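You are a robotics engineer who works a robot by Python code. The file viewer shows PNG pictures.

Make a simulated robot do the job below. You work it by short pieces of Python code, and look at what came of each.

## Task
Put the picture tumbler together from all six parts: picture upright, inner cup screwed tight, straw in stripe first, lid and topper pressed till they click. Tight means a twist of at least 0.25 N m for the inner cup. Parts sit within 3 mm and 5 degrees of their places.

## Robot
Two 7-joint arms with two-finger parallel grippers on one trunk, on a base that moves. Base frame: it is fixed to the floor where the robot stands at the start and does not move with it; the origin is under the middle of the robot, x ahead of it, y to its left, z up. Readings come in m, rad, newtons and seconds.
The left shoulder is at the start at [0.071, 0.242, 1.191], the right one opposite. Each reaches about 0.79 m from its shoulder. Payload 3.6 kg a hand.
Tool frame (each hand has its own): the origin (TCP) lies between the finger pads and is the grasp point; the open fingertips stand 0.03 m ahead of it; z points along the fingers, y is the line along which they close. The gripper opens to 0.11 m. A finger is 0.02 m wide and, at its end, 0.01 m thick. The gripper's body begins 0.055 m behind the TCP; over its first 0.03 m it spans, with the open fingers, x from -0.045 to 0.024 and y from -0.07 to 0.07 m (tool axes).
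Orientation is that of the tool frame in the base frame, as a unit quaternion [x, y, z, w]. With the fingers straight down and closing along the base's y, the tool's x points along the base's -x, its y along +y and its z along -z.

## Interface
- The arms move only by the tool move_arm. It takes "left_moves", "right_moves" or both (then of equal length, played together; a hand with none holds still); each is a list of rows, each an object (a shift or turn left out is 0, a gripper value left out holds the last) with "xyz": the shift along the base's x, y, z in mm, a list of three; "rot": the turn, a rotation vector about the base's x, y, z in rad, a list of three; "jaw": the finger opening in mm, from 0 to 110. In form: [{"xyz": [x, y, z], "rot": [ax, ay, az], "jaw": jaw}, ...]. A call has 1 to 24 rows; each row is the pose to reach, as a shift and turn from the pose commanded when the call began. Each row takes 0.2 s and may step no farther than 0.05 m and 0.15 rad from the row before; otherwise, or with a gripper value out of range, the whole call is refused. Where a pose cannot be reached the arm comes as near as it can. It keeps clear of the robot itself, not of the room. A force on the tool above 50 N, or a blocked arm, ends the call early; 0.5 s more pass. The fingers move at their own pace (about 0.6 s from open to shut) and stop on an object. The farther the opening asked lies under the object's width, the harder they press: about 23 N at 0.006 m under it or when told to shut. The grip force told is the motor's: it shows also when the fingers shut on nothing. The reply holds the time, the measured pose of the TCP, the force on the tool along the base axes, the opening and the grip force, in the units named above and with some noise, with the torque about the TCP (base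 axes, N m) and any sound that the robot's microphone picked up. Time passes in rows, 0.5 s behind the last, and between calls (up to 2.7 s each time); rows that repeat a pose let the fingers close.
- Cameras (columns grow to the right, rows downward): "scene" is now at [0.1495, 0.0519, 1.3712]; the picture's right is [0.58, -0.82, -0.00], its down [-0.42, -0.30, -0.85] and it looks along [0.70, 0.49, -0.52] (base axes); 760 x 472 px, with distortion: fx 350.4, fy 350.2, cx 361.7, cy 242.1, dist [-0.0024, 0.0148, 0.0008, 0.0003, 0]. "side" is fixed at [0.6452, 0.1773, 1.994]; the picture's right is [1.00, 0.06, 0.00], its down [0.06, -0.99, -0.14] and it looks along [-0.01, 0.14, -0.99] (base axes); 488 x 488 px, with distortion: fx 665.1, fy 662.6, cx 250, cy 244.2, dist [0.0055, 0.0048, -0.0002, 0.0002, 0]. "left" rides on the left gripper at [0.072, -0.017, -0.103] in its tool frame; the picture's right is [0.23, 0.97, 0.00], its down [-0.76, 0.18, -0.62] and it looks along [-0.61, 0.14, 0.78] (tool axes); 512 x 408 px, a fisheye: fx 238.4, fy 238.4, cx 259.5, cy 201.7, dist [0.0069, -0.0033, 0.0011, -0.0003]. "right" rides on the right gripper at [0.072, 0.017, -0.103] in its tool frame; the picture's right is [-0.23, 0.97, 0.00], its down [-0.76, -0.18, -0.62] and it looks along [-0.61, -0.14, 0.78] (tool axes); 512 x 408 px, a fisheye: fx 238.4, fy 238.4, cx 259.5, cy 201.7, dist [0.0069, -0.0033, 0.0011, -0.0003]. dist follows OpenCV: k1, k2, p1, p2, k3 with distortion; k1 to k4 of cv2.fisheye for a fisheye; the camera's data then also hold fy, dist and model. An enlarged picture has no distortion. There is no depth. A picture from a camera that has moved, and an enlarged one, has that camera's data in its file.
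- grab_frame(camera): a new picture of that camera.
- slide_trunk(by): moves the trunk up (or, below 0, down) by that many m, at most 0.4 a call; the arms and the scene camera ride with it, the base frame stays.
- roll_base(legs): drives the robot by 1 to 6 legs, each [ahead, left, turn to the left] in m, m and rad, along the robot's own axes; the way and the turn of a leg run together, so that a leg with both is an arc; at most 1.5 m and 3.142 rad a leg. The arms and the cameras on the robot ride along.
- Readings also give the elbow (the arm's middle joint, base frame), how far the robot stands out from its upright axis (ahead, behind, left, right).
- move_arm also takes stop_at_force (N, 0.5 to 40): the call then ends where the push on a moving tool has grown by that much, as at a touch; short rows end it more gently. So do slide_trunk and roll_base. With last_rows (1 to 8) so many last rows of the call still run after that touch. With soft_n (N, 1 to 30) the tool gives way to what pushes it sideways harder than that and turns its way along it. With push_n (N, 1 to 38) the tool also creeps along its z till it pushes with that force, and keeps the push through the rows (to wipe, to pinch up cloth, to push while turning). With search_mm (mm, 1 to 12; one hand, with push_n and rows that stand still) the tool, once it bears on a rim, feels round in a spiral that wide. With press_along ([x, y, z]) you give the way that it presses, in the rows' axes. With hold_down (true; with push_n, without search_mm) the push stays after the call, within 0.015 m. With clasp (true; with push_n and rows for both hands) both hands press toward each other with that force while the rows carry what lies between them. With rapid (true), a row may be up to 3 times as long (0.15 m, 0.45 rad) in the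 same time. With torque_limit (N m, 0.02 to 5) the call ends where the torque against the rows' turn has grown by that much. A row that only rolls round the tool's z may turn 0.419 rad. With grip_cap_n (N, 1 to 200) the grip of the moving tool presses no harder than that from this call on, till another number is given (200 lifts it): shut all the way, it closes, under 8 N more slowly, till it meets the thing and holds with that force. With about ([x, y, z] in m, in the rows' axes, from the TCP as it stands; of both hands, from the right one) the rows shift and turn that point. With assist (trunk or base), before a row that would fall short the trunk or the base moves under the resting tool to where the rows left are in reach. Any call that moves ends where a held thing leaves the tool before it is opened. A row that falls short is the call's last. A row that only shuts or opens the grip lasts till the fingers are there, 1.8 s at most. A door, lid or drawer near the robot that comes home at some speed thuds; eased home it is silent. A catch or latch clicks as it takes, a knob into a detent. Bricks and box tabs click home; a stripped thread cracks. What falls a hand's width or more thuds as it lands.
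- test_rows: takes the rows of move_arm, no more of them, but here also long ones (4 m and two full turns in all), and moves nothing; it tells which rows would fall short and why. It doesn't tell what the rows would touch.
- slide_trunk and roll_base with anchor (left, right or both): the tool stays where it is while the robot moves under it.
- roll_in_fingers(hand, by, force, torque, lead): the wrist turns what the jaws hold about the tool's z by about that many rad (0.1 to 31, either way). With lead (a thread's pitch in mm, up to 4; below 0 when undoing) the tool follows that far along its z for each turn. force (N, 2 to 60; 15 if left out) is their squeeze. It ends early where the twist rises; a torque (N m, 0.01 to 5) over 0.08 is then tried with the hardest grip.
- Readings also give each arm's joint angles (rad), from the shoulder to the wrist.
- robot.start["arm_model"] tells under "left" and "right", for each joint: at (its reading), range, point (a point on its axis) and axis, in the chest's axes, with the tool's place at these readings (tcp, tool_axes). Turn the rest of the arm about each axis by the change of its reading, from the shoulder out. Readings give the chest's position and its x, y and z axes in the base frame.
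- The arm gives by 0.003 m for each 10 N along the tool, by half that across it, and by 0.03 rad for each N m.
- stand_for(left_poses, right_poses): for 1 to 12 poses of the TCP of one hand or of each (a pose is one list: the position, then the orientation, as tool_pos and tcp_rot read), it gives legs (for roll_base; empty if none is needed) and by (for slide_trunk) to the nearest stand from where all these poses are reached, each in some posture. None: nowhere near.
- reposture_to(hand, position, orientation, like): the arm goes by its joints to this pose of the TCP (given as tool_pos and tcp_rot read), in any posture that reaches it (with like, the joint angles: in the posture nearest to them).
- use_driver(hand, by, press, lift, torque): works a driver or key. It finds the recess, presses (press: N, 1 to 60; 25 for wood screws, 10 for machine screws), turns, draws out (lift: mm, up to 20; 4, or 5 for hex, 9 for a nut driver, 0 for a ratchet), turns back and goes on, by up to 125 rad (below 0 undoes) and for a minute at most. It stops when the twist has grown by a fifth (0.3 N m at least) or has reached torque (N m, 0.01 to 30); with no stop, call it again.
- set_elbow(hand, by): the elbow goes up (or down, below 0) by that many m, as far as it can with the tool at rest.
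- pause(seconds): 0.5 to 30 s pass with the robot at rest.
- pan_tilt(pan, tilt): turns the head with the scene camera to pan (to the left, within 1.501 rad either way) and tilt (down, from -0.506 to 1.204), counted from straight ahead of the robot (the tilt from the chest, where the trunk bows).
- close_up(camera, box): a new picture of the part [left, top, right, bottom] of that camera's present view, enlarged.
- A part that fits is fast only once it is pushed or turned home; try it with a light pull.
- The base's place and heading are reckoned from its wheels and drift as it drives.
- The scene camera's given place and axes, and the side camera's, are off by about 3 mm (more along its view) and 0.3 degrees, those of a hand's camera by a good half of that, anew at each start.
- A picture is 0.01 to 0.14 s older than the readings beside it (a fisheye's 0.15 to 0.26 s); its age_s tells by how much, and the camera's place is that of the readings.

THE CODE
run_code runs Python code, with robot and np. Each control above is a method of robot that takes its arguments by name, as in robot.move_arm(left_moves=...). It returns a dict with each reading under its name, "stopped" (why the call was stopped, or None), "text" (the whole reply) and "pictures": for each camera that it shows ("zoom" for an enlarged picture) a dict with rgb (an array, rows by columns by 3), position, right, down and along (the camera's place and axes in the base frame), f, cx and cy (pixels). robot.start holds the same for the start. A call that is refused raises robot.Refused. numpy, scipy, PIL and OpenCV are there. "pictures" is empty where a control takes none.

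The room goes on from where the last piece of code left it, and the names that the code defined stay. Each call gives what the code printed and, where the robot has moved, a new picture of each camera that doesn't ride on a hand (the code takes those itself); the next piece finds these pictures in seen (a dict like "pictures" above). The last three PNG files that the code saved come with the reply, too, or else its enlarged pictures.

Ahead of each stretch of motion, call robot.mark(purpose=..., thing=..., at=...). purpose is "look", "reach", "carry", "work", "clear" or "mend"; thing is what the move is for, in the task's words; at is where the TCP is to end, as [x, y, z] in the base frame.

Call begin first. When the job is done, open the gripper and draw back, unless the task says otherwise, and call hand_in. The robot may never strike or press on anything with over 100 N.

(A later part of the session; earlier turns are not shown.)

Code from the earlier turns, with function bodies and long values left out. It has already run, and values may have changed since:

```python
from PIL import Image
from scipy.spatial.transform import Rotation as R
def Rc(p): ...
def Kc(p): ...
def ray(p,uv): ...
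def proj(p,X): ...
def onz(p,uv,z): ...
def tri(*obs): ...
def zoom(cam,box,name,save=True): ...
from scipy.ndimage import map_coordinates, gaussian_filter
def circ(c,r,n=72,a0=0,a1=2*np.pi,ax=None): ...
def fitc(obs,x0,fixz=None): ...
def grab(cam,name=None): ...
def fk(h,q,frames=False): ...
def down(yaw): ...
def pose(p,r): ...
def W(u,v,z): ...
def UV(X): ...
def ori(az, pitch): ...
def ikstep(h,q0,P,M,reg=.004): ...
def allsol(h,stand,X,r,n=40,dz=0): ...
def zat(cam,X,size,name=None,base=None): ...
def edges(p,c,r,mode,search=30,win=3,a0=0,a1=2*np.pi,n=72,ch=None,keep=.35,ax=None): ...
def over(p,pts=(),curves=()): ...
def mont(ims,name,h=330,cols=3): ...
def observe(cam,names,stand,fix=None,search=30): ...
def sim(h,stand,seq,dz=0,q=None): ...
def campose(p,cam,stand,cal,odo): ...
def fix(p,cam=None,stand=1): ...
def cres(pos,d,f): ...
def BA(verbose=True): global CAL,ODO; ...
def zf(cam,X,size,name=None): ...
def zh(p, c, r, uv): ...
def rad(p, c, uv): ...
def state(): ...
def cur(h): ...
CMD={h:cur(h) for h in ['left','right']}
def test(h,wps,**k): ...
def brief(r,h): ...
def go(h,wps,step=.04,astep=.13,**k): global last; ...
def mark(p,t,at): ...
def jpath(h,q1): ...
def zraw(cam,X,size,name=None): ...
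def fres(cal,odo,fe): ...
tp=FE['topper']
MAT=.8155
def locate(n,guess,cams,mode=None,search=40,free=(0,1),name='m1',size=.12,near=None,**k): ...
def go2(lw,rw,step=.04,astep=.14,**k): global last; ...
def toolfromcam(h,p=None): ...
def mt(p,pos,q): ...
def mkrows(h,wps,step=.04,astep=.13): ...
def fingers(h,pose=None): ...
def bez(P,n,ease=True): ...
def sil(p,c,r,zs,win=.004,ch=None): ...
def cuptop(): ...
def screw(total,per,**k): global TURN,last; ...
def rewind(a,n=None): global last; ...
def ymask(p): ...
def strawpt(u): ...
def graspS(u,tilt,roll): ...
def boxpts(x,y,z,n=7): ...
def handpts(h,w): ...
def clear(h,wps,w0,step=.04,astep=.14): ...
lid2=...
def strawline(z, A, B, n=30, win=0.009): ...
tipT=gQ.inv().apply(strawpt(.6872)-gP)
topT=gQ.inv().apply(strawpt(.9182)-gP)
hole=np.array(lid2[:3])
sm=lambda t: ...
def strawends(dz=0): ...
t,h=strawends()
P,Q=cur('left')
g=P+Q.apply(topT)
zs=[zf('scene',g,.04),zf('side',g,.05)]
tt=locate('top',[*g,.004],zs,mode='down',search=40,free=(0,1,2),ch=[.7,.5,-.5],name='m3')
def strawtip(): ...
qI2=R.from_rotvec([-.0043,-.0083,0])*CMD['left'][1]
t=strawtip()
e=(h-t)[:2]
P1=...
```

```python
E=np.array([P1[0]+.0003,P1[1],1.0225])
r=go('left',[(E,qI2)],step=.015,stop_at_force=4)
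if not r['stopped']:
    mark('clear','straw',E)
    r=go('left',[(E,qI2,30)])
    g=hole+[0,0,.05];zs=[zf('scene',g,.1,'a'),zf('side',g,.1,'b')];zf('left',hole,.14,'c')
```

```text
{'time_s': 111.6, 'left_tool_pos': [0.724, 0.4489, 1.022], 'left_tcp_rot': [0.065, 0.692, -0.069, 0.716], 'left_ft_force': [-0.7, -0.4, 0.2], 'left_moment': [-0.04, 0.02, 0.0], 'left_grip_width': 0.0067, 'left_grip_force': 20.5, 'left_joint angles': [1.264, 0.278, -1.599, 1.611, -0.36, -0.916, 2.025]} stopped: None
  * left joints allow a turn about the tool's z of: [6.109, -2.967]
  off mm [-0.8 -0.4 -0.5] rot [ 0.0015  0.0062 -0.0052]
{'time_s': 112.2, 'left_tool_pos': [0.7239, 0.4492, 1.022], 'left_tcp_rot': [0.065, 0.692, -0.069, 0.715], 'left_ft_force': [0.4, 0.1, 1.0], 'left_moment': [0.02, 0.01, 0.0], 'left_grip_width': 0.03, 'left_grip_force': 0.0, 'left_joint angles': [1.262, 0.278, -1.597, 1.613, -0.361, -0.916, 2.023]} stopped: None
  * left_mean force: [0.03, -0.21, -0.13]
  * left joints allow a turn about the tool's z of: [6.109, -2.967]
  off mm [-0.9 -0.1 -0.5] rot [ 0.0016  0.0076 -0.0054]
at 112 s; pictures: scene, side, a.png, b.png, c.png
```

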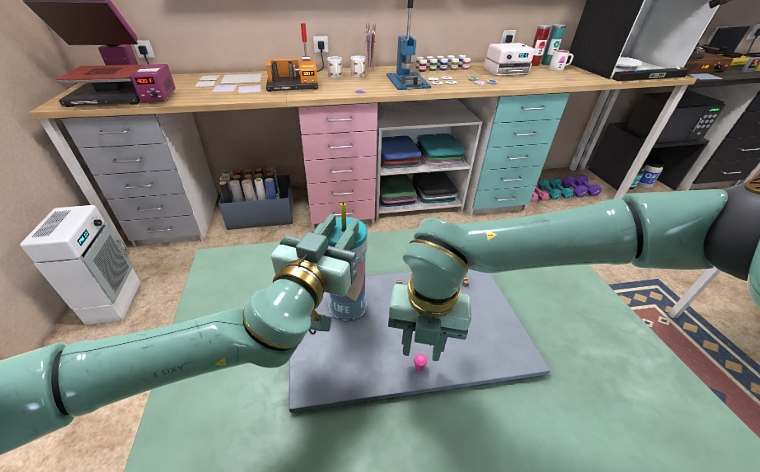

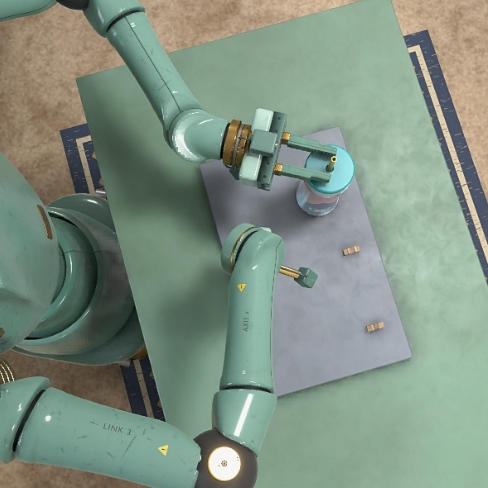

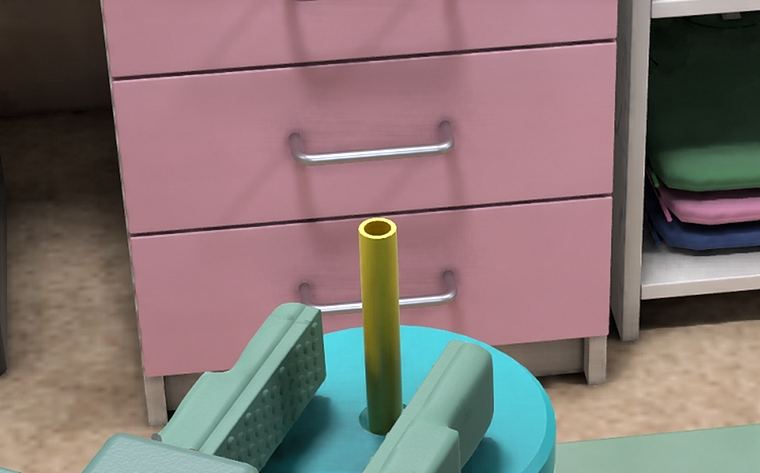

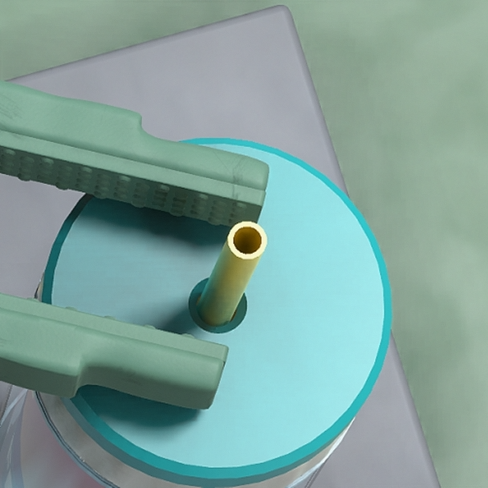

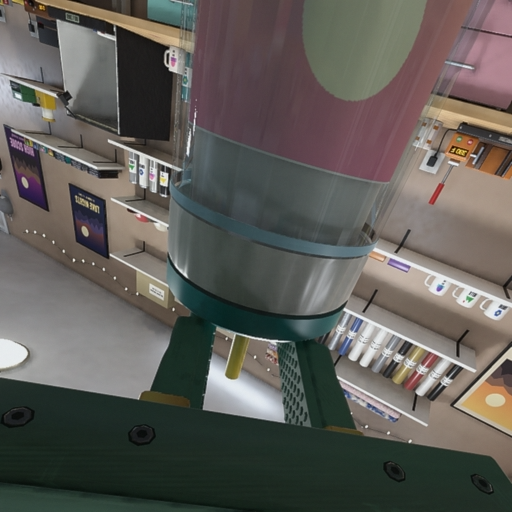

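```python
top0=locate('top',[*(hole+[0,0,.052]),.004],zs,mode='down',search=40,free=(0,1,2),ch=[1,0,0],name=None)
qP=R.from_rotvec(np.radians(11)*qI2.apply([0,1,0]))*qI2;print(UV(qP.apply([0,0,1])))
dI=W(np.cos(np.radians(-30)),np.sin(np.radians(-30)),0)
PP=hole+dI*.002+[.0008,.0002,0]-qP.apply([.01,0,.03])
mark('work','lid',PP)
r=go('left',[(PP+[0,0,.003],qP,30)])
r=go('left',[(PP+[0,0,-.008],qP,30,.0008)],stop_at_force=24)
lid3=locate('lid',lid2,['scene','side'],search=10,free=(0,1,2),size=.11)
zf('left',hole,.14,'c');print(r['text'])
```

```text
top [0.7521 0.444  1.0593 0.004 ] [(69, 0.03), (72, 0.02)]
[ 0.8559 -0.4946 -0.1508]
{'time_s': 113.2, 'left_tool_pos': [0.7251, 0.4477, 1.0251], 'left_tcp_rot': [0.071, 0.758, -0.06, 0.646], 'left_ft_force': [0.2, 0.5, 0.3], 'left_moment': [0.01, 0.04, 0.01], 'left_grip_width': 0.03, 'left_grip_force': 0.1, 'left_joint angles': [1.395, 0.283, -1.641, 1.669, 0.045, -0.948, 1.838]} stopped: None
  * left joints allow a turn about the tool's z of: [5.934, -2.793]
  off mm [-1.4 -0.5 -0.7] rot [ 0.0049  0.0072 -0.0015]
{'time_s': 116.1, 'left_tool_pos': [0.7258, 0.4484, 1.0204], 'left_tcp_rot': [0.073, 0.752, -0.062, 0.652], 'left_ft_force': [-0.4, 0.5, 12.0], 'left_moment': [-0.14, -0.33, -0.04], 'left_grip_width': 0.03, 'left_grip_force': 0.1, 'left_joint angles': [1.368, 0.278, -1.634, 1.653, -0.003, -0.937, 1.848]} stopped: None
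  * left joints allow a turn about the tool's z of: [5.934, -2.793]
  * heard: snap
  off mm [-0.7  0.2  5.6] rot [ 0.0029 -0.0097 -0.0072]
lid [0.7521 0.4436 1.0071 0.036 ] [(31, 0.09), (54, 0.05)]
time_s: 116.1
left_tool_pos: [0.7258, 0.4484, 1.0204]
left_tcp_rot: [0.073, 0.752, -0.062, 0.652]
left_ft_force: [-0.4, 0.5, 12.0]
left_moment: [-0.14, -0.33, -0.04]
left_grip_width: 0.03
left_grip_force: 0.1
left_joint angles: [1.368, 0.278, -1.634, 1.653, -0.003, -0.937, 1.848]
left_elbow: [0.3759, 0.7118, 1.0856]
right_tool_pos: [0.6415, 0.2956, 0.8843]
right_tcp_rot: [1.0, -0.012, 0.003, -0.002]
right_ft_force: [-0.6, -0.1, 0.1]
right_moment: [0.0, -0.01, -0.01]
right_grip_width: 0.0364
right_grip_force: 0.0
right_joint angles: [1.628, 0.73, -1.871, 1.869, -2.168, 1.489, 1.173]
right_elbow: [0.6252, 0.0278, 1.1609]
left joints allow a turn about the tool's z of: [5.934, -2.793]
trunk travel left (down, up): [-0.309, 0.455]
robot x, y, heading: [0.1641, 0.299, 0.404]
stands out: [0.617, 0.31, 0.357, 0.499]
chest position: [0.1978, 0.3096, 1.1987]
chest axes: [[0.9113, 0.391, -0.1294], [-0.3943, 0.919, 0.0], [0.1189, 0.051, 0.9916]]
head pan, tilt: [-0.22, 0.698]
heard: snap
at 116 s; pictures: scene, side, m1.png, c.png
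```

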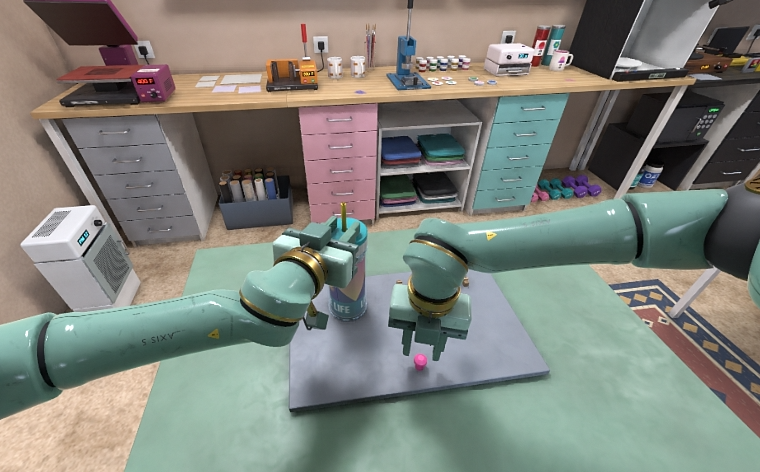

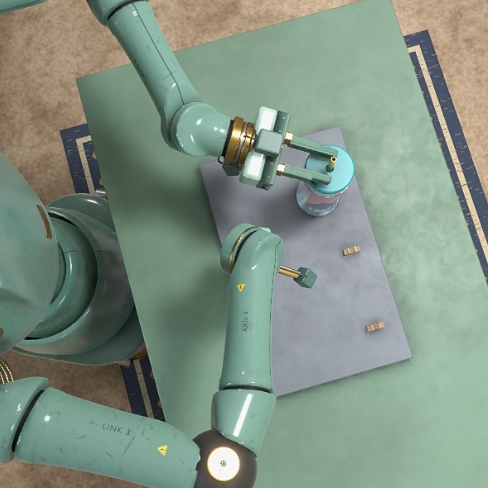

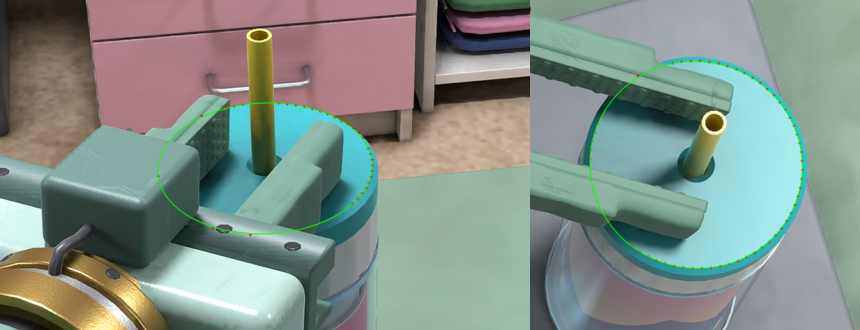

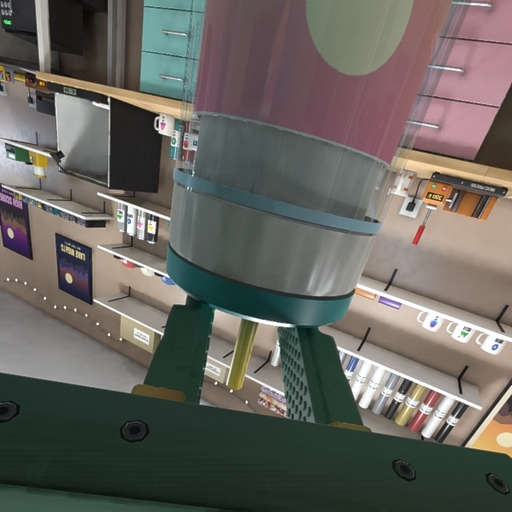

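```python
t2=locate('topper',tp,['right'],search=40,free=(0,1),size=.05,ch=[0,1,0],name='m1');tpos,trot=toolfromcam('right')
d1=t2[:3]-tpos;d2=tp[:3]-cur('right')[0];print(d1*1e3,d2*1e3)
d=(d1+d2)/2
if np.linalg.norm((d1-d2)[:2])<.003:
    oT=R.from_rotvec([-.003,.003,0])*CMD['right'][1];GT=CMD['right'][0]+[d[0],d[1],d2[2]+.0145]
    PLb=W(.765,.30,1.075);qLb=ori(-54,9)
    lw=[(PP+[0,0,.006],qP,34,.008),(PP-dI*.03+[0,0,.022],qP,40),(PLb,qLb,60,.03)]
    clear('left',lw,30)
    mark('reach','topper',GT)
    r=go2(lw,[(GT,oT,30,.006)])
    t2=locate('topper',tp,['right'],search=40,free=(0,1),size=.06,ch=[0,1,0],name='m1');tpos,trot=toolfromcam('right');print(trot.inv().apply(t2[:3]-tpos)*1e3,cur('right')[1].inv().apply(tp[:3]-cur('right')[0])*1e3)
    z=zf('scene',tp[:3],.06);Image.fromarray(over(z,curves=fingers('right'))).save('b.png')
    lid3=locate('lid',lid2,['scene','side'],search=10,free=(0,1,2),size=.11,name=None)
    top0=locate('top',top0,['scene','side'],mode='down',search=30,free=(0,1,2),ch=[1,0,0],name='m2',size=.06)
```

```text
topper [0.6409 0.2967 0.8424 0.005 ] [(49, 0.1)]
[ -1.787   -1.3747 -44.0304] [  0.5732  -1.3939 -41.914 ]
left 7 [(-5, 112), (2, 119), (18, 135), (29, 143), (52, 150), (79, 158), (108, 166)]
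{'time_s': 118.0, 'left_tool_pos': [0.6233, 0.535, 1.0749], 'left_tcp_rot': [0.23, 0.727, -0.195, 0.617], 'left_ft_force': [-0.4, 0.1, 0.1], 'left_moment': [-0.01, 0.01, -0.02], 'left_grip_width': 0.0596, 'left_grip_force': 0.1, 'left_joint angles': [1.55, 0.829, -1.686, 2.0, -0.108, -0.202, 1.62]} stopped: None
  * left joints allow a turn about the tool's z of: [6.109, -2.967]
  * right joints allow a turn about the tool's z of: [2.269, -4.363]
  off mm [ 1.6 -2.3 -0.1] rot [ 0.0039  0.005  -0.0091]
{'time_s': 118.0, 'right_tool_pos': [0.6415, 0.2945, 0.8565], 'right_tcp_rot': [1.0, -0.013, 0.003, -0.002], 'right_ft_force': [-0.5, -0.4, 0.3], 'right_moment': [0.02, -0.01, 0.03], 'right_grip_width': 0.0304, 'right_grip_force': 0.0, 'right_joint angles': [1.566, 0.714, -1.883, 1.833, -2.203, 1.435, 1.194]} stopped: None
  * left joints allow a turn about the tool's z of: [6.109, -2.967]
  * right joints allow a turn about the tool's z of: [2.269, -4.363]
  off mm [ 0.   1.7 -1.1] rot [ 0.013  -0.0096 -0.0159]
topper [0.6489 0.2931 0.8424 0.005 ] [(44, 0.22)]
[ 7.5347  3.9008 15.849 ] [ 0.4967  0.3365 14.116 ]
lid [0.7518 0.4431 1.0073 0.036 ] [(66, 0.11), (72, 0.06)]
top [0.7519 0.4434 1.0593 0.004 ] [(72, 0.1), (72, 0.08)]
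at 118 s; pictures: scene, side, m1.png, b.png, m2.png
```

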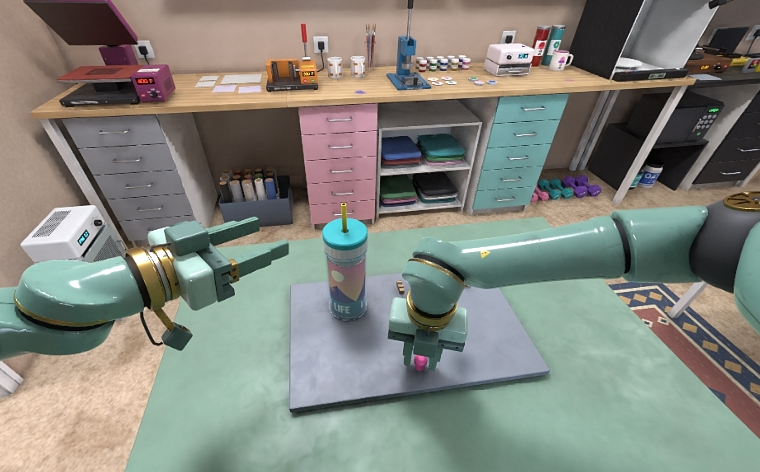

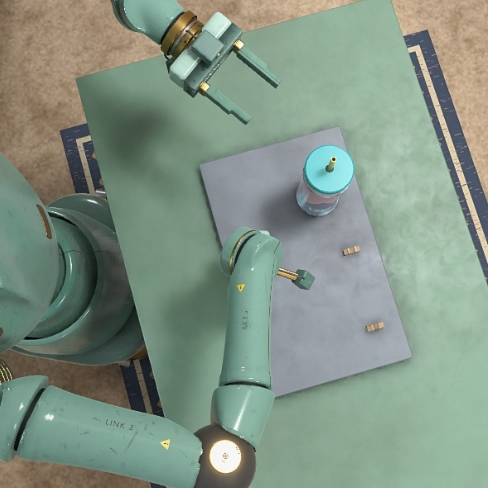

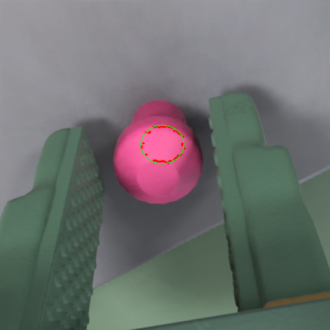

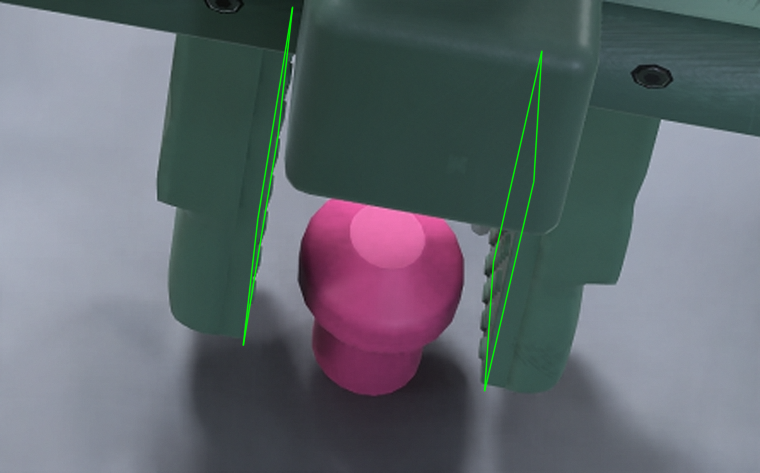

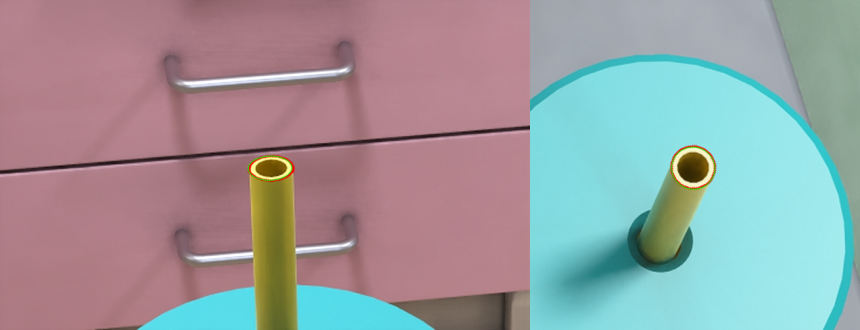

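```python
r=go('right',[(GT,oT,14),(GT,oT,14)])
gt=cur('right')
HS=GT+[top0[0]-tp[0],top0[1]-tp[1],top0[2]-MAT+.007];n=15
B=bez([GT,GT+[0,0,.2],HS+W(-.07,-.05,.05),HS],n);oT2=R.from_rotvec([-.002,.003,0])*oT
rw=[(b,oT) for b in B];o=clear('right',rw,21,.048);print([(round(np.linalg.norm(b[:2]-top0[:2]),3),round(b[2]-GT[2]+MAT,3)) for b in B[7:]])
if .018<r['right_grip_width']<.024 and min(a for a,b in o)>20:
    mark('carry','topper',HS)
    r=go('right',rw,.048)
    g=top0[:3]+[0,0,.008];A=zf('scene',g,.06,'a');Bz=zf('left',g,.07,'b');Cz=zf('right',g,.07,'c')
```

```text
{'time_s': 119.5, 'right_tool_pos': [0.6417, 0.2946, 0.8562], 'right_tcp_rot': [1.0, -0.013, -0.001, -0.002], 'right_ft_force': [-0.2, -0.3, 1.2], 'right_moment': [0.01, -0.05, 0.03], 'right_grip_width': 0.0205, 'right_grip_force': 22.5, 'right_joint angles': [1.566, 0.714, -1.881, 1.827, -2.194, 1.435, 1.187]} stopped: None
  * right_mean force: [0.06, -0.18, 0.6]
  * right joints allow a turn about the tool's z of: [2.269, -4.363]
  off mm [ 0.2  1.8 -1.4] rot [ 0.0131 -0.0016 -0.016 ]
right 15 [(85, 24), (84, 41), (83, 63), (82, 89), (77, 118), (78, 148), (88, 178), (79, 208), (70, 234), (70, 256), (74, 270), (79, 275), (77, 273), (71, 268), (66, 263)]
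[(np.float64(0.142), np.float64(1.011)), (np.float64(0.124), np.float64(1.038)), (np.float64(0.101), np.float64(1.059)), (np.float64(0.076), np.float64(1.073)), (np.float64(0.051), np.float64(1.079)), (np.float64(0.029), np.float64(1.077)), (np.float64(0.012), np.float64(1.072)), (np.float64(0.002), np.float64(1.066))]
{'time_s': 123.1, 'right_tool_pos': [0.7512, 0.4408, 1.107], 'right_tcp_rot': [1.0, -0.013, 0.0, -0.002], 'right_ft_force': [-0.2, -0.4, 0.3], 'right_moment': [0.03, -0.03, 0.01], 'right_grip_width': 0.0205, 'right_grip_force': 22.2, 'right_joint angles': [1.983, 0.159, -1.803, 0.887, -1.876, 1.957, 0.49]} stopped: None
  * right joints allow a turn about the tool's z of: [2.793, -3.491]
  off mm [-0.  -1.2 -1.4] rot [ 0.0131 -0.0036 -0.0159]
at 123 s; pictures: scene, side, a.png, b.png, c.png
```

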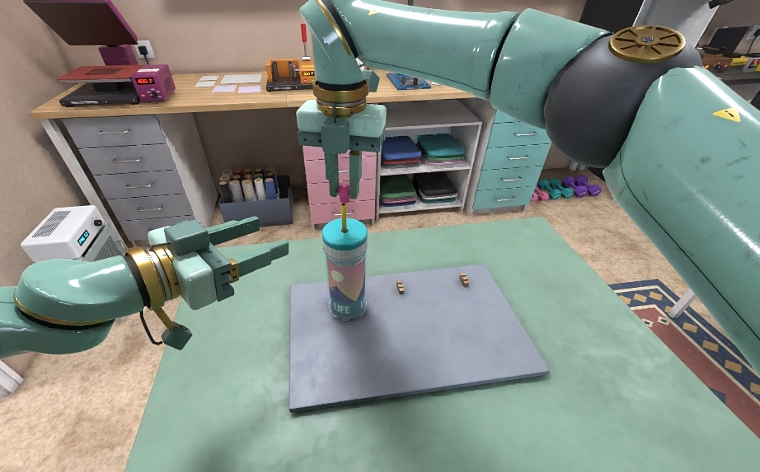

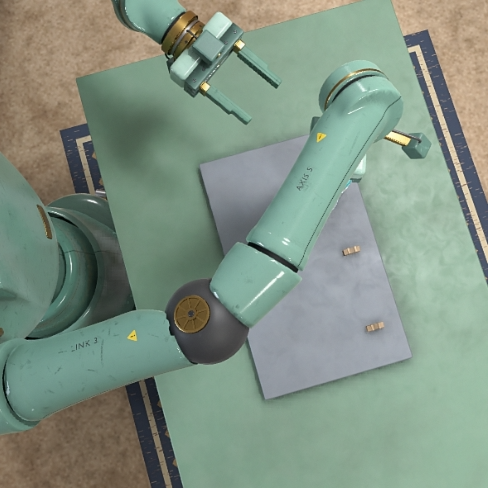

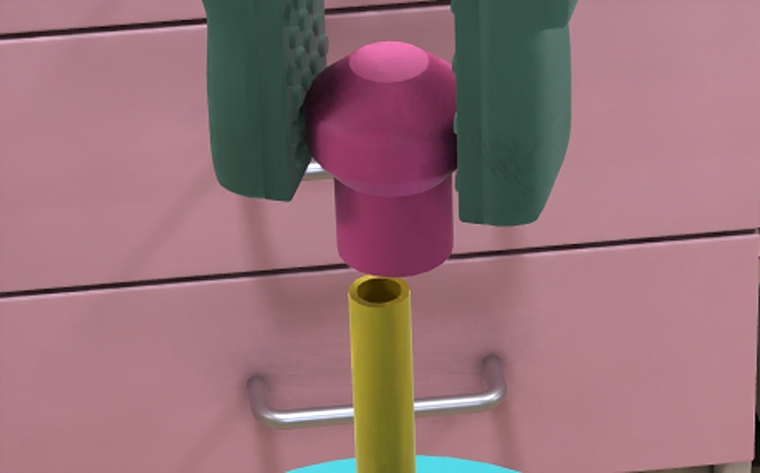

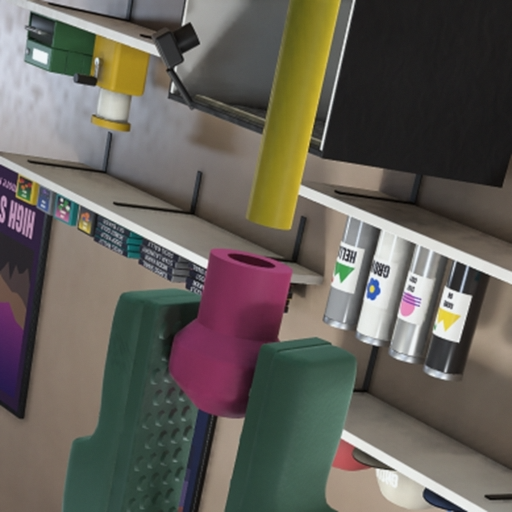

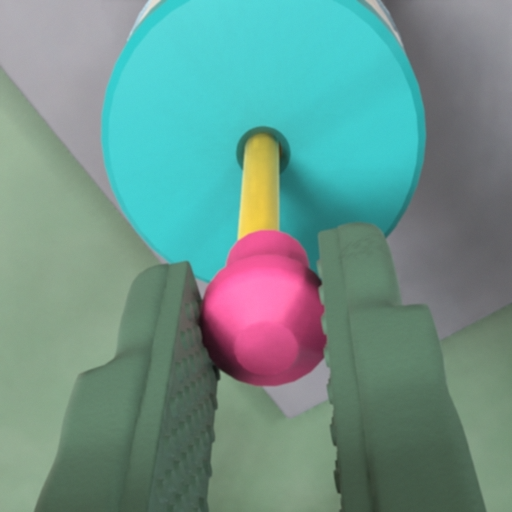

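```python
def rel(obs,X0):
    # obs: (picture, pixel of reference at X0, pixel of other point) -> other minus reference
    Am=[];bm=[]
    for p,a,b in obs:
        J=np.array([(proj(p,X0+e*1e-3)-proj(p,X0-e*1e-3))/2e-3 for e in np.eye(3)]).T;s=np.linalg.norm(J,2)
        Am.append(J/s);bm.append((np.array(b,float)-a)/s)
    x,res,_,_=np.linalg.lstsq(np.vstack(Am),np.concatenate(bm),rcond=None);return x,np.sqrt(res)*1e3
d,res=rel([(A,(379.5,291),(395.5,252)),(Bz,(270.5,222),(250,261))],top0[:3]+[0,0,.003]);print(d*1e3,res)
print((cur('right')[0]+(tp[:3]-gt[0])-top0[:3])*1e3)
print('topper axis in scene',rel([(A,(395.5,252),(389,61)),(Bz,(250,261),(218,414))],top0[:3]+[0,0,.02]))
if np.linalg.norm(d[:2])<.005 and .004<d[2]<.009:
    P1=CMD['right'][0]-[d[0],d[1],d[2]-.003]
    r=go('right',[(P1,oT)])
    g=top0[:3]+[0,0,.006];A=zf('scene',g,.05,'a');Bz=zf('left',g,.05,'b')
```

```text
[-0.6941 -2.3391  7.0318] [0.4427]
[-0.282  -2.9745 33.9181]
topper axis in scene (array([ 0.0004, -0.0002,  0.028 ]), array([0.1909]))
{'time_s': 124.3, 'right_tool_pos': [0.7518, 0.4449, 1.1059], 'right_tcp_rot': [1.0, -0.013, -0.001, -0.002], 'right_ft_force': [-0.3, 0.0, -0.8], 'right_moment': [-0.03, 0.02, -0.01], 'right_grip_width': 0.0205, 'right_grip_force': 22.7, 'right_joint angles': [1.976, 0.141, -1.805, 0.857, -1.876, 1.957, 0.482]} stopped: None
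  * right joints allow a turn about the tool's z of: [2.793, -3.491]
  off mm [-0.1  0.6  1.6] rot [ 0.0131 -0.0016 -0.016 ]
at 124 s; pictures: scene, side, a.png, b.png
```

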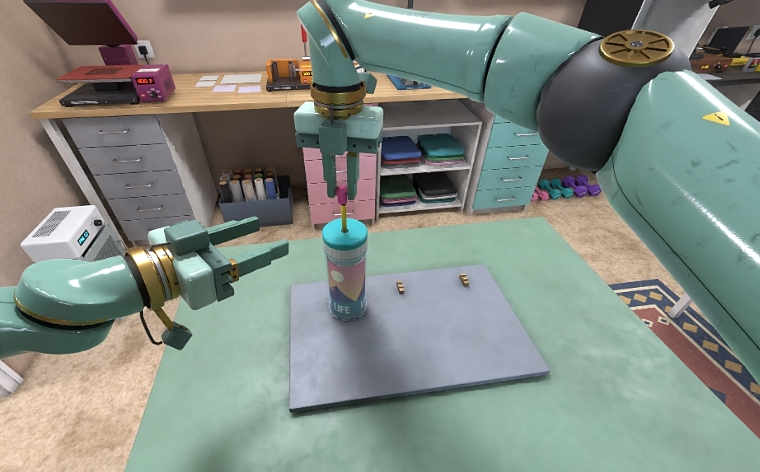

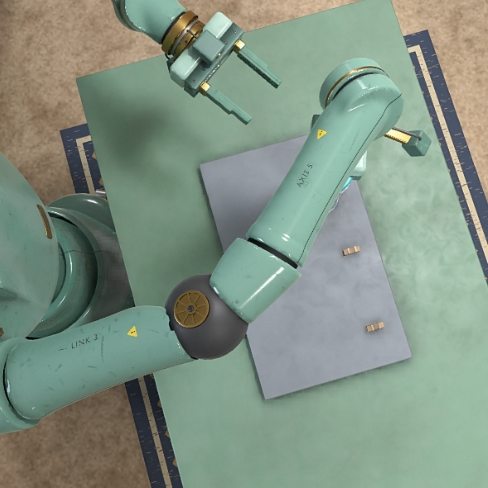

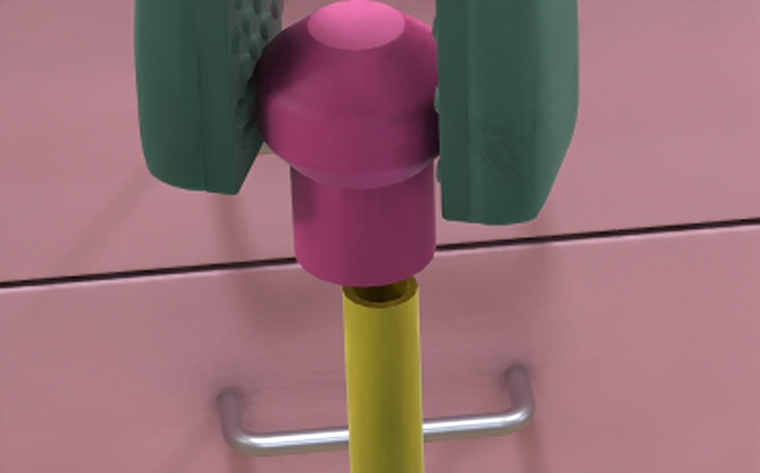

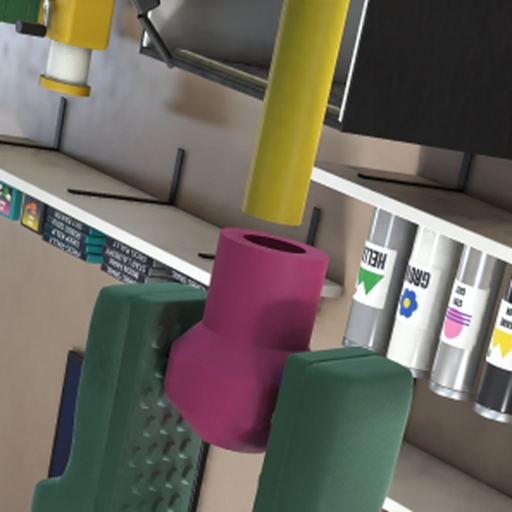

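```python
d,res=rel([(A,(380,289),(365.5,258)),(Bz,(273,215),(274.5,244))],top0[:3]+[0,0,.002]);print(d*1e3,res)
pprev=cur('right')[0]
P1=CMD['right'][0]-[.75*d[0],.75*d[1],d[2]-.0025]
r=go('right',[(P1,oT)]);print((cur('right')[0]-pprev)*1e3)
g=top0[:3]+[0,0,.006];A=zf('scene',g,.05,'a');Bz=zf('left',g,.05,'b')
```

```text
[0.0177 1.333  3.5633] [0.285]
{'time_s': 124.8, 'right_tool_pos': [0.7516, 0.4438, 1.1027], 'right_tcp_rot': [1.0, -0.013, 0.0, -0.002], 'right_ft_force': [-0.2, 0.3, -0.7], 'right_moment': [0.01, 0.01, 0.0], 'right_grip_width': 0.0205, 'right_grip_force': 22.3, 'right_joint angles': [1.974, 0.147, -1.805, 0.867, -1.878, 1.951, 0.487]} stopped: None
  * right joints allow a turn about the tool's z of: [2.793, -3.491]
  off mm [-0.3  0.5 -0.6] rot [ 0.0131 -0.0036 -0.0159]
[-0.2 -1.1 -3.2]
at 125 s; pictures: scene, side, a.png, b.png
```

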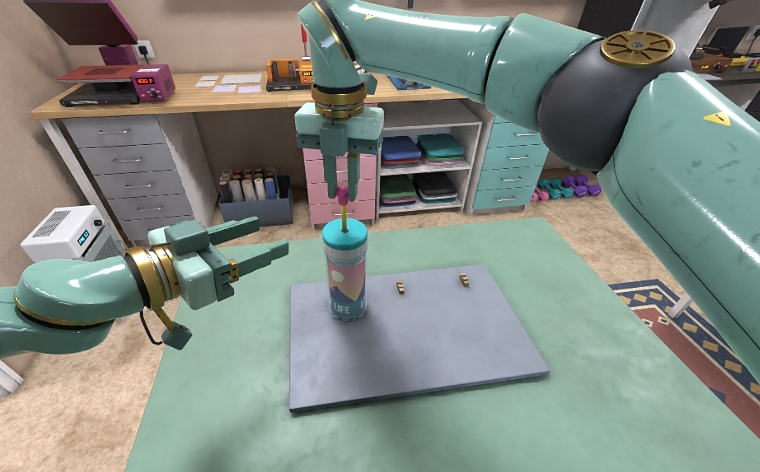

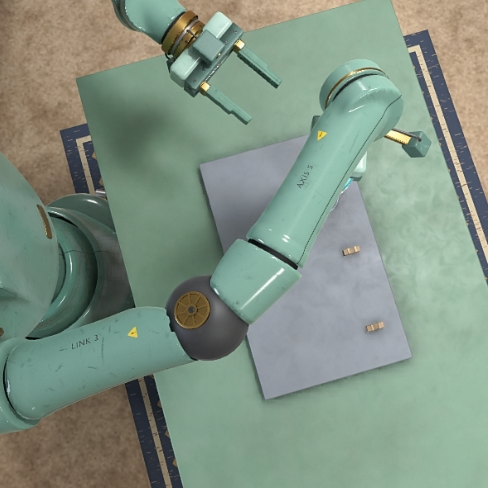

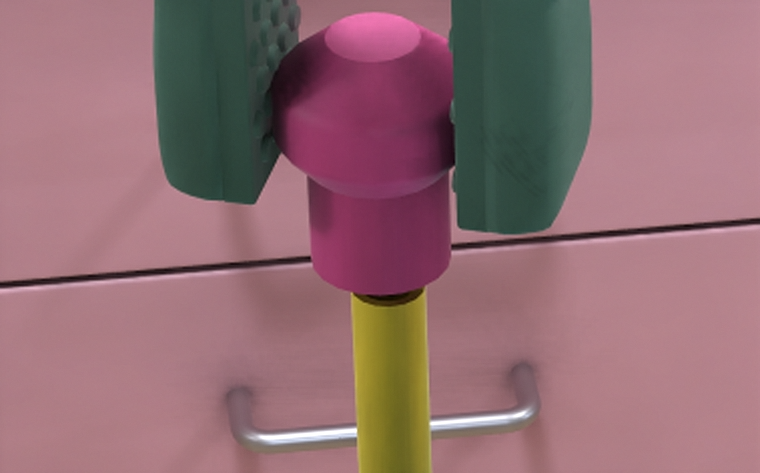

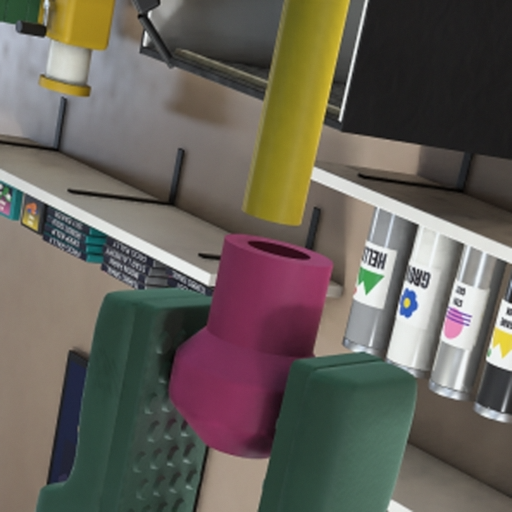

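```python
A=zf('scene',g,.05,'a');Bz=zf('left',g,.05,'b');Cz=zf('right',g,.05,'c');print(A['age_s'],Bz['age_s'],toolfromcam('right')[0])
```

```text
0.095 0.181 [0.7519 0.4457 1.1037]
at 125 s; pictures: a.png, b.png, c.png
```

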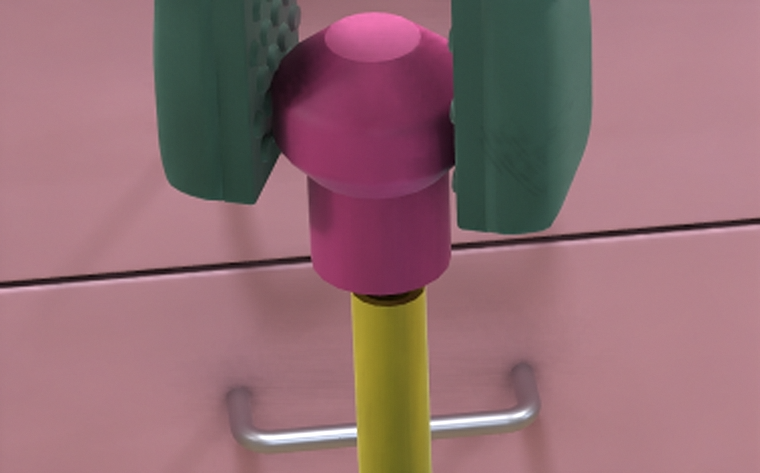

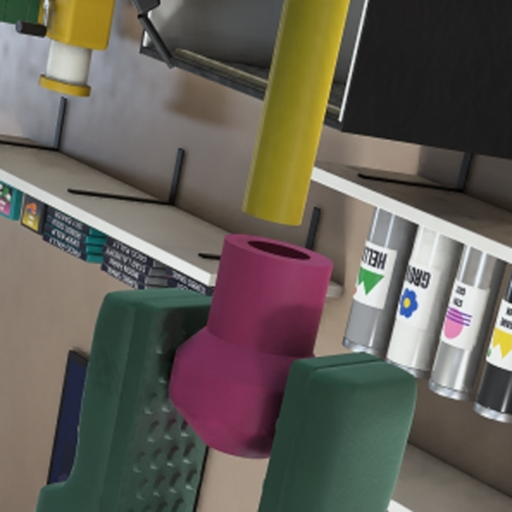

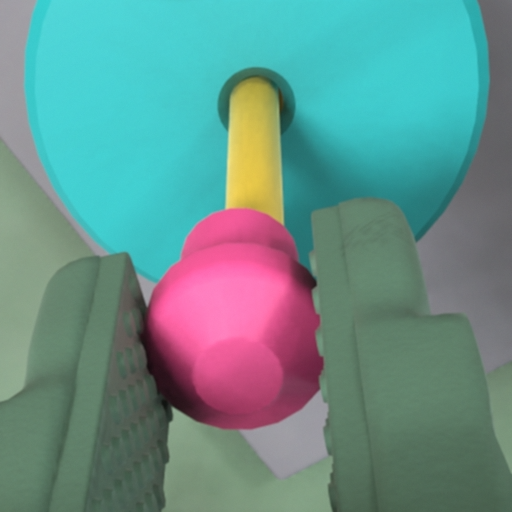

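```python
d,res=rel([(A,(389,289),(382,266)),(Bz,(273,215),(279,250))],top0[:3]+[0,0,.002]);print(d*1e3,res)
# automatic version: lateral offsets of stem and straw from colour masks
def latoff(z,zlist,kind):
    rb=z['rgb'].astype(float);S=rb.sum(2)+20
    m=gaussian_filter((rb[...,1]-rb[...,2])/S*((rb[...,0]-rb[...,2])/S>.1),.6) if kind=='straw' else gaussian_filter((rb[...,0]-rb[...,1])/S,.6)
    v=(top0[:3]-z['position'])*[1,1,0];v/=np.linalg.norm(v);lat=np.array([-v[1],v[0],0]);o=np.arange(-.012,.012,.00004);out=[]
    for h_ in zlist:
        U=proj(z,np.array([top0[0],top0[1],h_])+o[:,None]*lat);s=map_coordinates(m,[U[:,1],U[:,0]],order=1);gd=np.gradient(gaussian_filter(s,2))
        a=np.argmax(gd*(o<0));b=np.argmin(gd*(o>0));out.append([(o[a]+o[b])/2*1e3,(o[b]-o[a])*1e3])
    return lat,np.array(out)
for z,zs1,zs2 in [(A,[-.008,-.004],[.004,.007]),(Bz,[-.008,-.004],[.007,.009]),(Cz,[-.025,-.018],[-.004,-.001])]:
    lat,a=latoff(z,top0[2]+np.array(zs1),'straw');_,b=latoff(z,top0[2]+np.array(zs2),'top');print(lat,a.ravel(),b.ravel(),'pred',lat@d*1e3)
```

```text
[0.1301 1.1922 3.4974] [1.173]
[-0.2411  0.9705  0.    ] [0.06 7.96 0.04 7.92] [ 0.8  15.28  0.06 15.96] pred 1.1256701948035825
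[0.5304 0.8478 0.    ] [0.44 8.16 0.44 8.08] [ 2.32 14.8   2.36 14.72] pred 1.079676003367793
[-0.2433 -0.97    0.    ] [-0.48  7.52 -0.4   7.44] [-2.42 13.   -2.38 14.36] pred -1.1880102663945034
at 125 s; pictures: none, as the robot has not moved
```

```python
r=robot.pause(seconds=.8);last=r;print(r['right_tool_pos'],r['time_s'])
def align(show=True):
    global A,Bz,Cz
    A=zf('scene',g,.05,'a');Bz=zf('left',g,.05,'b');Cz=zf('right',g,.05,'c');M=[];y=[]
    for z,zs1,zs2 in [(A,[-.008,-.005],[.004,.005]),(Bz,[-.008,-.004],[.006,.008]),(Cz,[-.025,-.018],[-.002,.000])]:
        lat,a=latoff(z,top0[2]+np.array(zs1),'straw');_,b=latoff(z,top0[2]+np.array(zs2),'top');print(lat,a.ravel(),b.ravel());M.append(lat[:2]);y.append(b[:,0].mean()-a[:,0].mean())
    x=np.linalg.lstsq(np.array(M),np.array(y),rcond=None);print(y,x[0],x[1]);return x[0]/1e3
d=align()
```

```text
[0.7515, 0.4439, 1.1029] 125.6
[-0.2409  0.9706  0.    ] [0.22 7.96 0.16 8.  ] [ 0.5  15.16  0.44 14.8 ]
[0.5302 0.8479 0.    ] [0.44 8.08 0.4  8.08] [ 1.54 14.84  1.52 14.72]
[-0.242  -0.9703  0.    ] [-1.52  7.36 -1.44  7.52] [-2.46 13.96 -2.42 14.52]
[np.float64(0.28000000000000114), np.float64(1.1100000000000025), np.float64(-0.9600000000000033)] [1.1953 0.6171] [0.0084]
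at 126 s; pictures: scene, side, a.png, b.png, c.png
```

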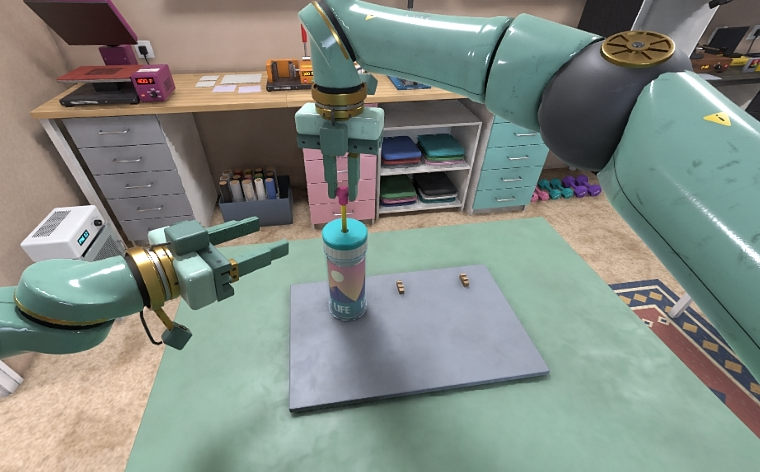

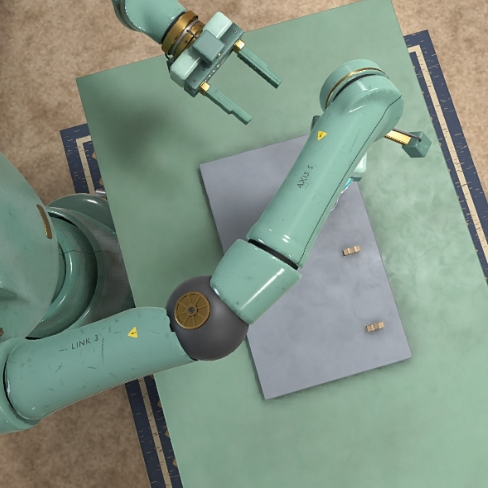

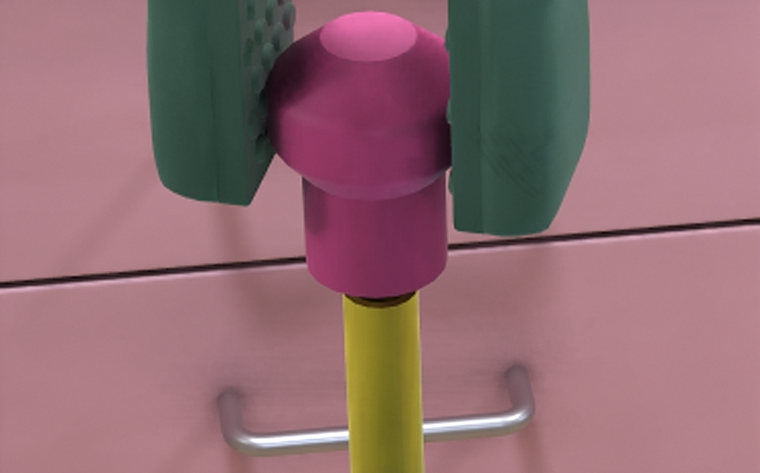

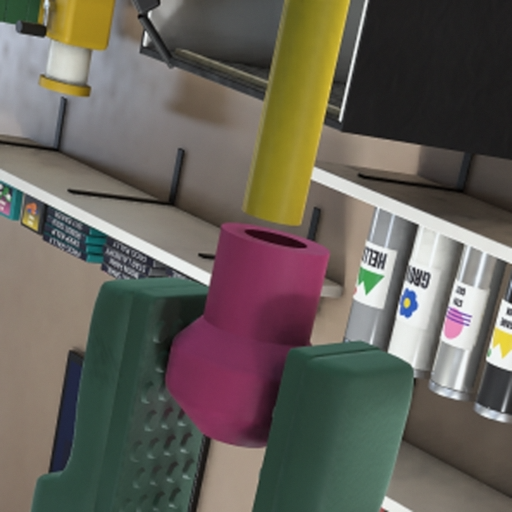

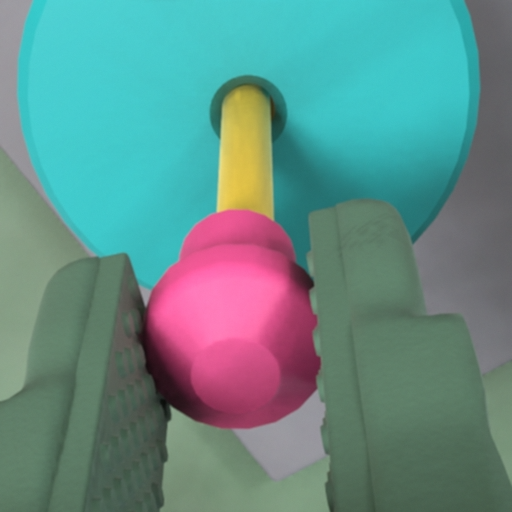

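```python
P1=CMD['right'][0]-[d[0]*.92,d[1]*.92,.0012]
mark('work','topper',P1-[0,0,.014])
r=go('right',[(P1,oT,None,.0006),(P1-[0,0,.003],oT,None,.0005),(P1-[0,0,.017],oT,None,.001)],stop_at_force=3)
A=zf('scene',top0[:3],.06,'a');Bz=zf('left',top0[:3],.06,'b')
```

```text
{'time_s': 130.7, 'right_tool_pos': [0.7497, 0.4428, 1.0882], 'right_tcp_rot': [1.0, -0.013, 0.0, -0.002], 'right_ft_force': [1.1, 0.4, -0.5], 'right_moment': [-0.02, 0.0, 0.01], 'right_grip_width': 0.0205, 'right_grip_force': 22.6, 'right_joint angles': [1.95, 0.162, -1.799, 0.902, -1.883, 1.92, 0.524]} stopped: stopped in row 23 (right hand): the force on the tool changed by as much as was asked; the commanded pose now lies on the row's line, as far along as the tool got
  * right joints allow a turn about the tool's z of: [2.443, -3.491]
  * heard: snap
  * stopped in row 23 (right hand): the force on the tool changed by as much as was asked; the commanded pose now lies on the row's line, as far along as the tool got
  off mm [-1.1  0.   3.1] rot [ 0.0131 -0.0036 -0.0159]
at 131 s; pictures: scene, side, a.png, b.png
```

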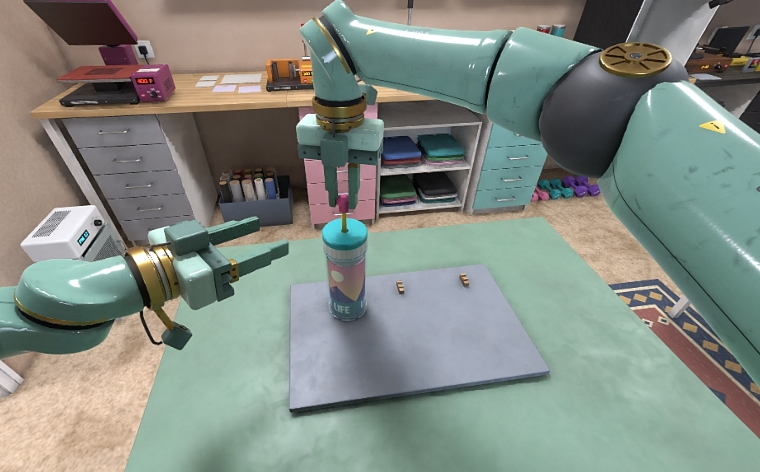

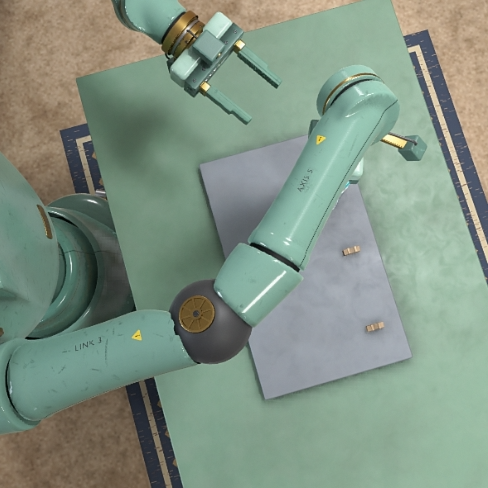

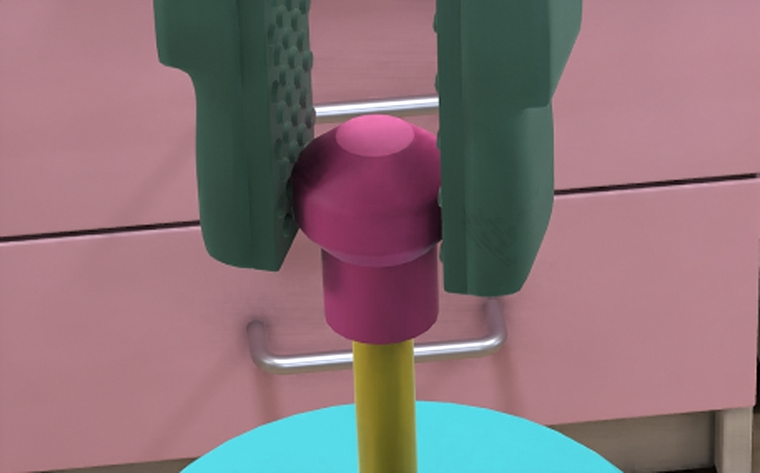

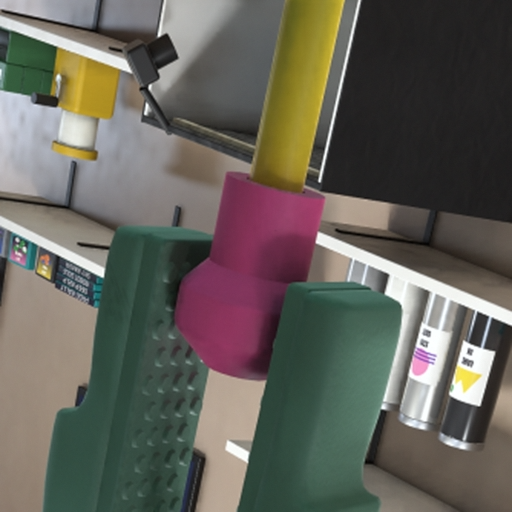

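```python
CMD['right']=(np.array([P1[0],P1[1],cur('right')[0][2]]),oT);P2=CMD['right'][0]+[.0005,0,-.0042]
mark('work','topper',P2)
r=go('right',[(P2,oT,None,.0007)],stop_at_force=9)
A=zf('scene',top0[:3],.06,'a');Bz=zf('left',top0[:3],.06,'b')
```

```text
{'time_s': 133.0, 'right_tool_pos': [0.75, 0.4426, 1.088], 'right_tcp_rot': [1.0, -0.013, 0.0, -0.002], 'right_ft_force': [0.4, -0.3, 2.9], 'right_moment': [0.03, 0.05, -0.02], 'right_grip_width': 0.0205, 'right_grip_force': 22.3, 'right_joint angles': [1.95, 0.162, -1.799, 0.901, -1.881, 1.918, 0.524]} stopped: stopped in row 7 (right hand): the force on the tool changed by as much as was asked; the commanded pose now lies on the row's line, as far along as the tool got
  * right joints allow a turn about the tool's z of: [2.443, -3.491]
  * stopped in row 7 (right hand): the force on the tool changed by as much as was asked; the commanded pose now lies on the row's line, as far along as the tool got
  off mm [-1.3 -0.2  4. ] rot [ 0.0131 -0.0036 -0.0159]
at 133 s; pictures: scene, side, a.png, b.png
```

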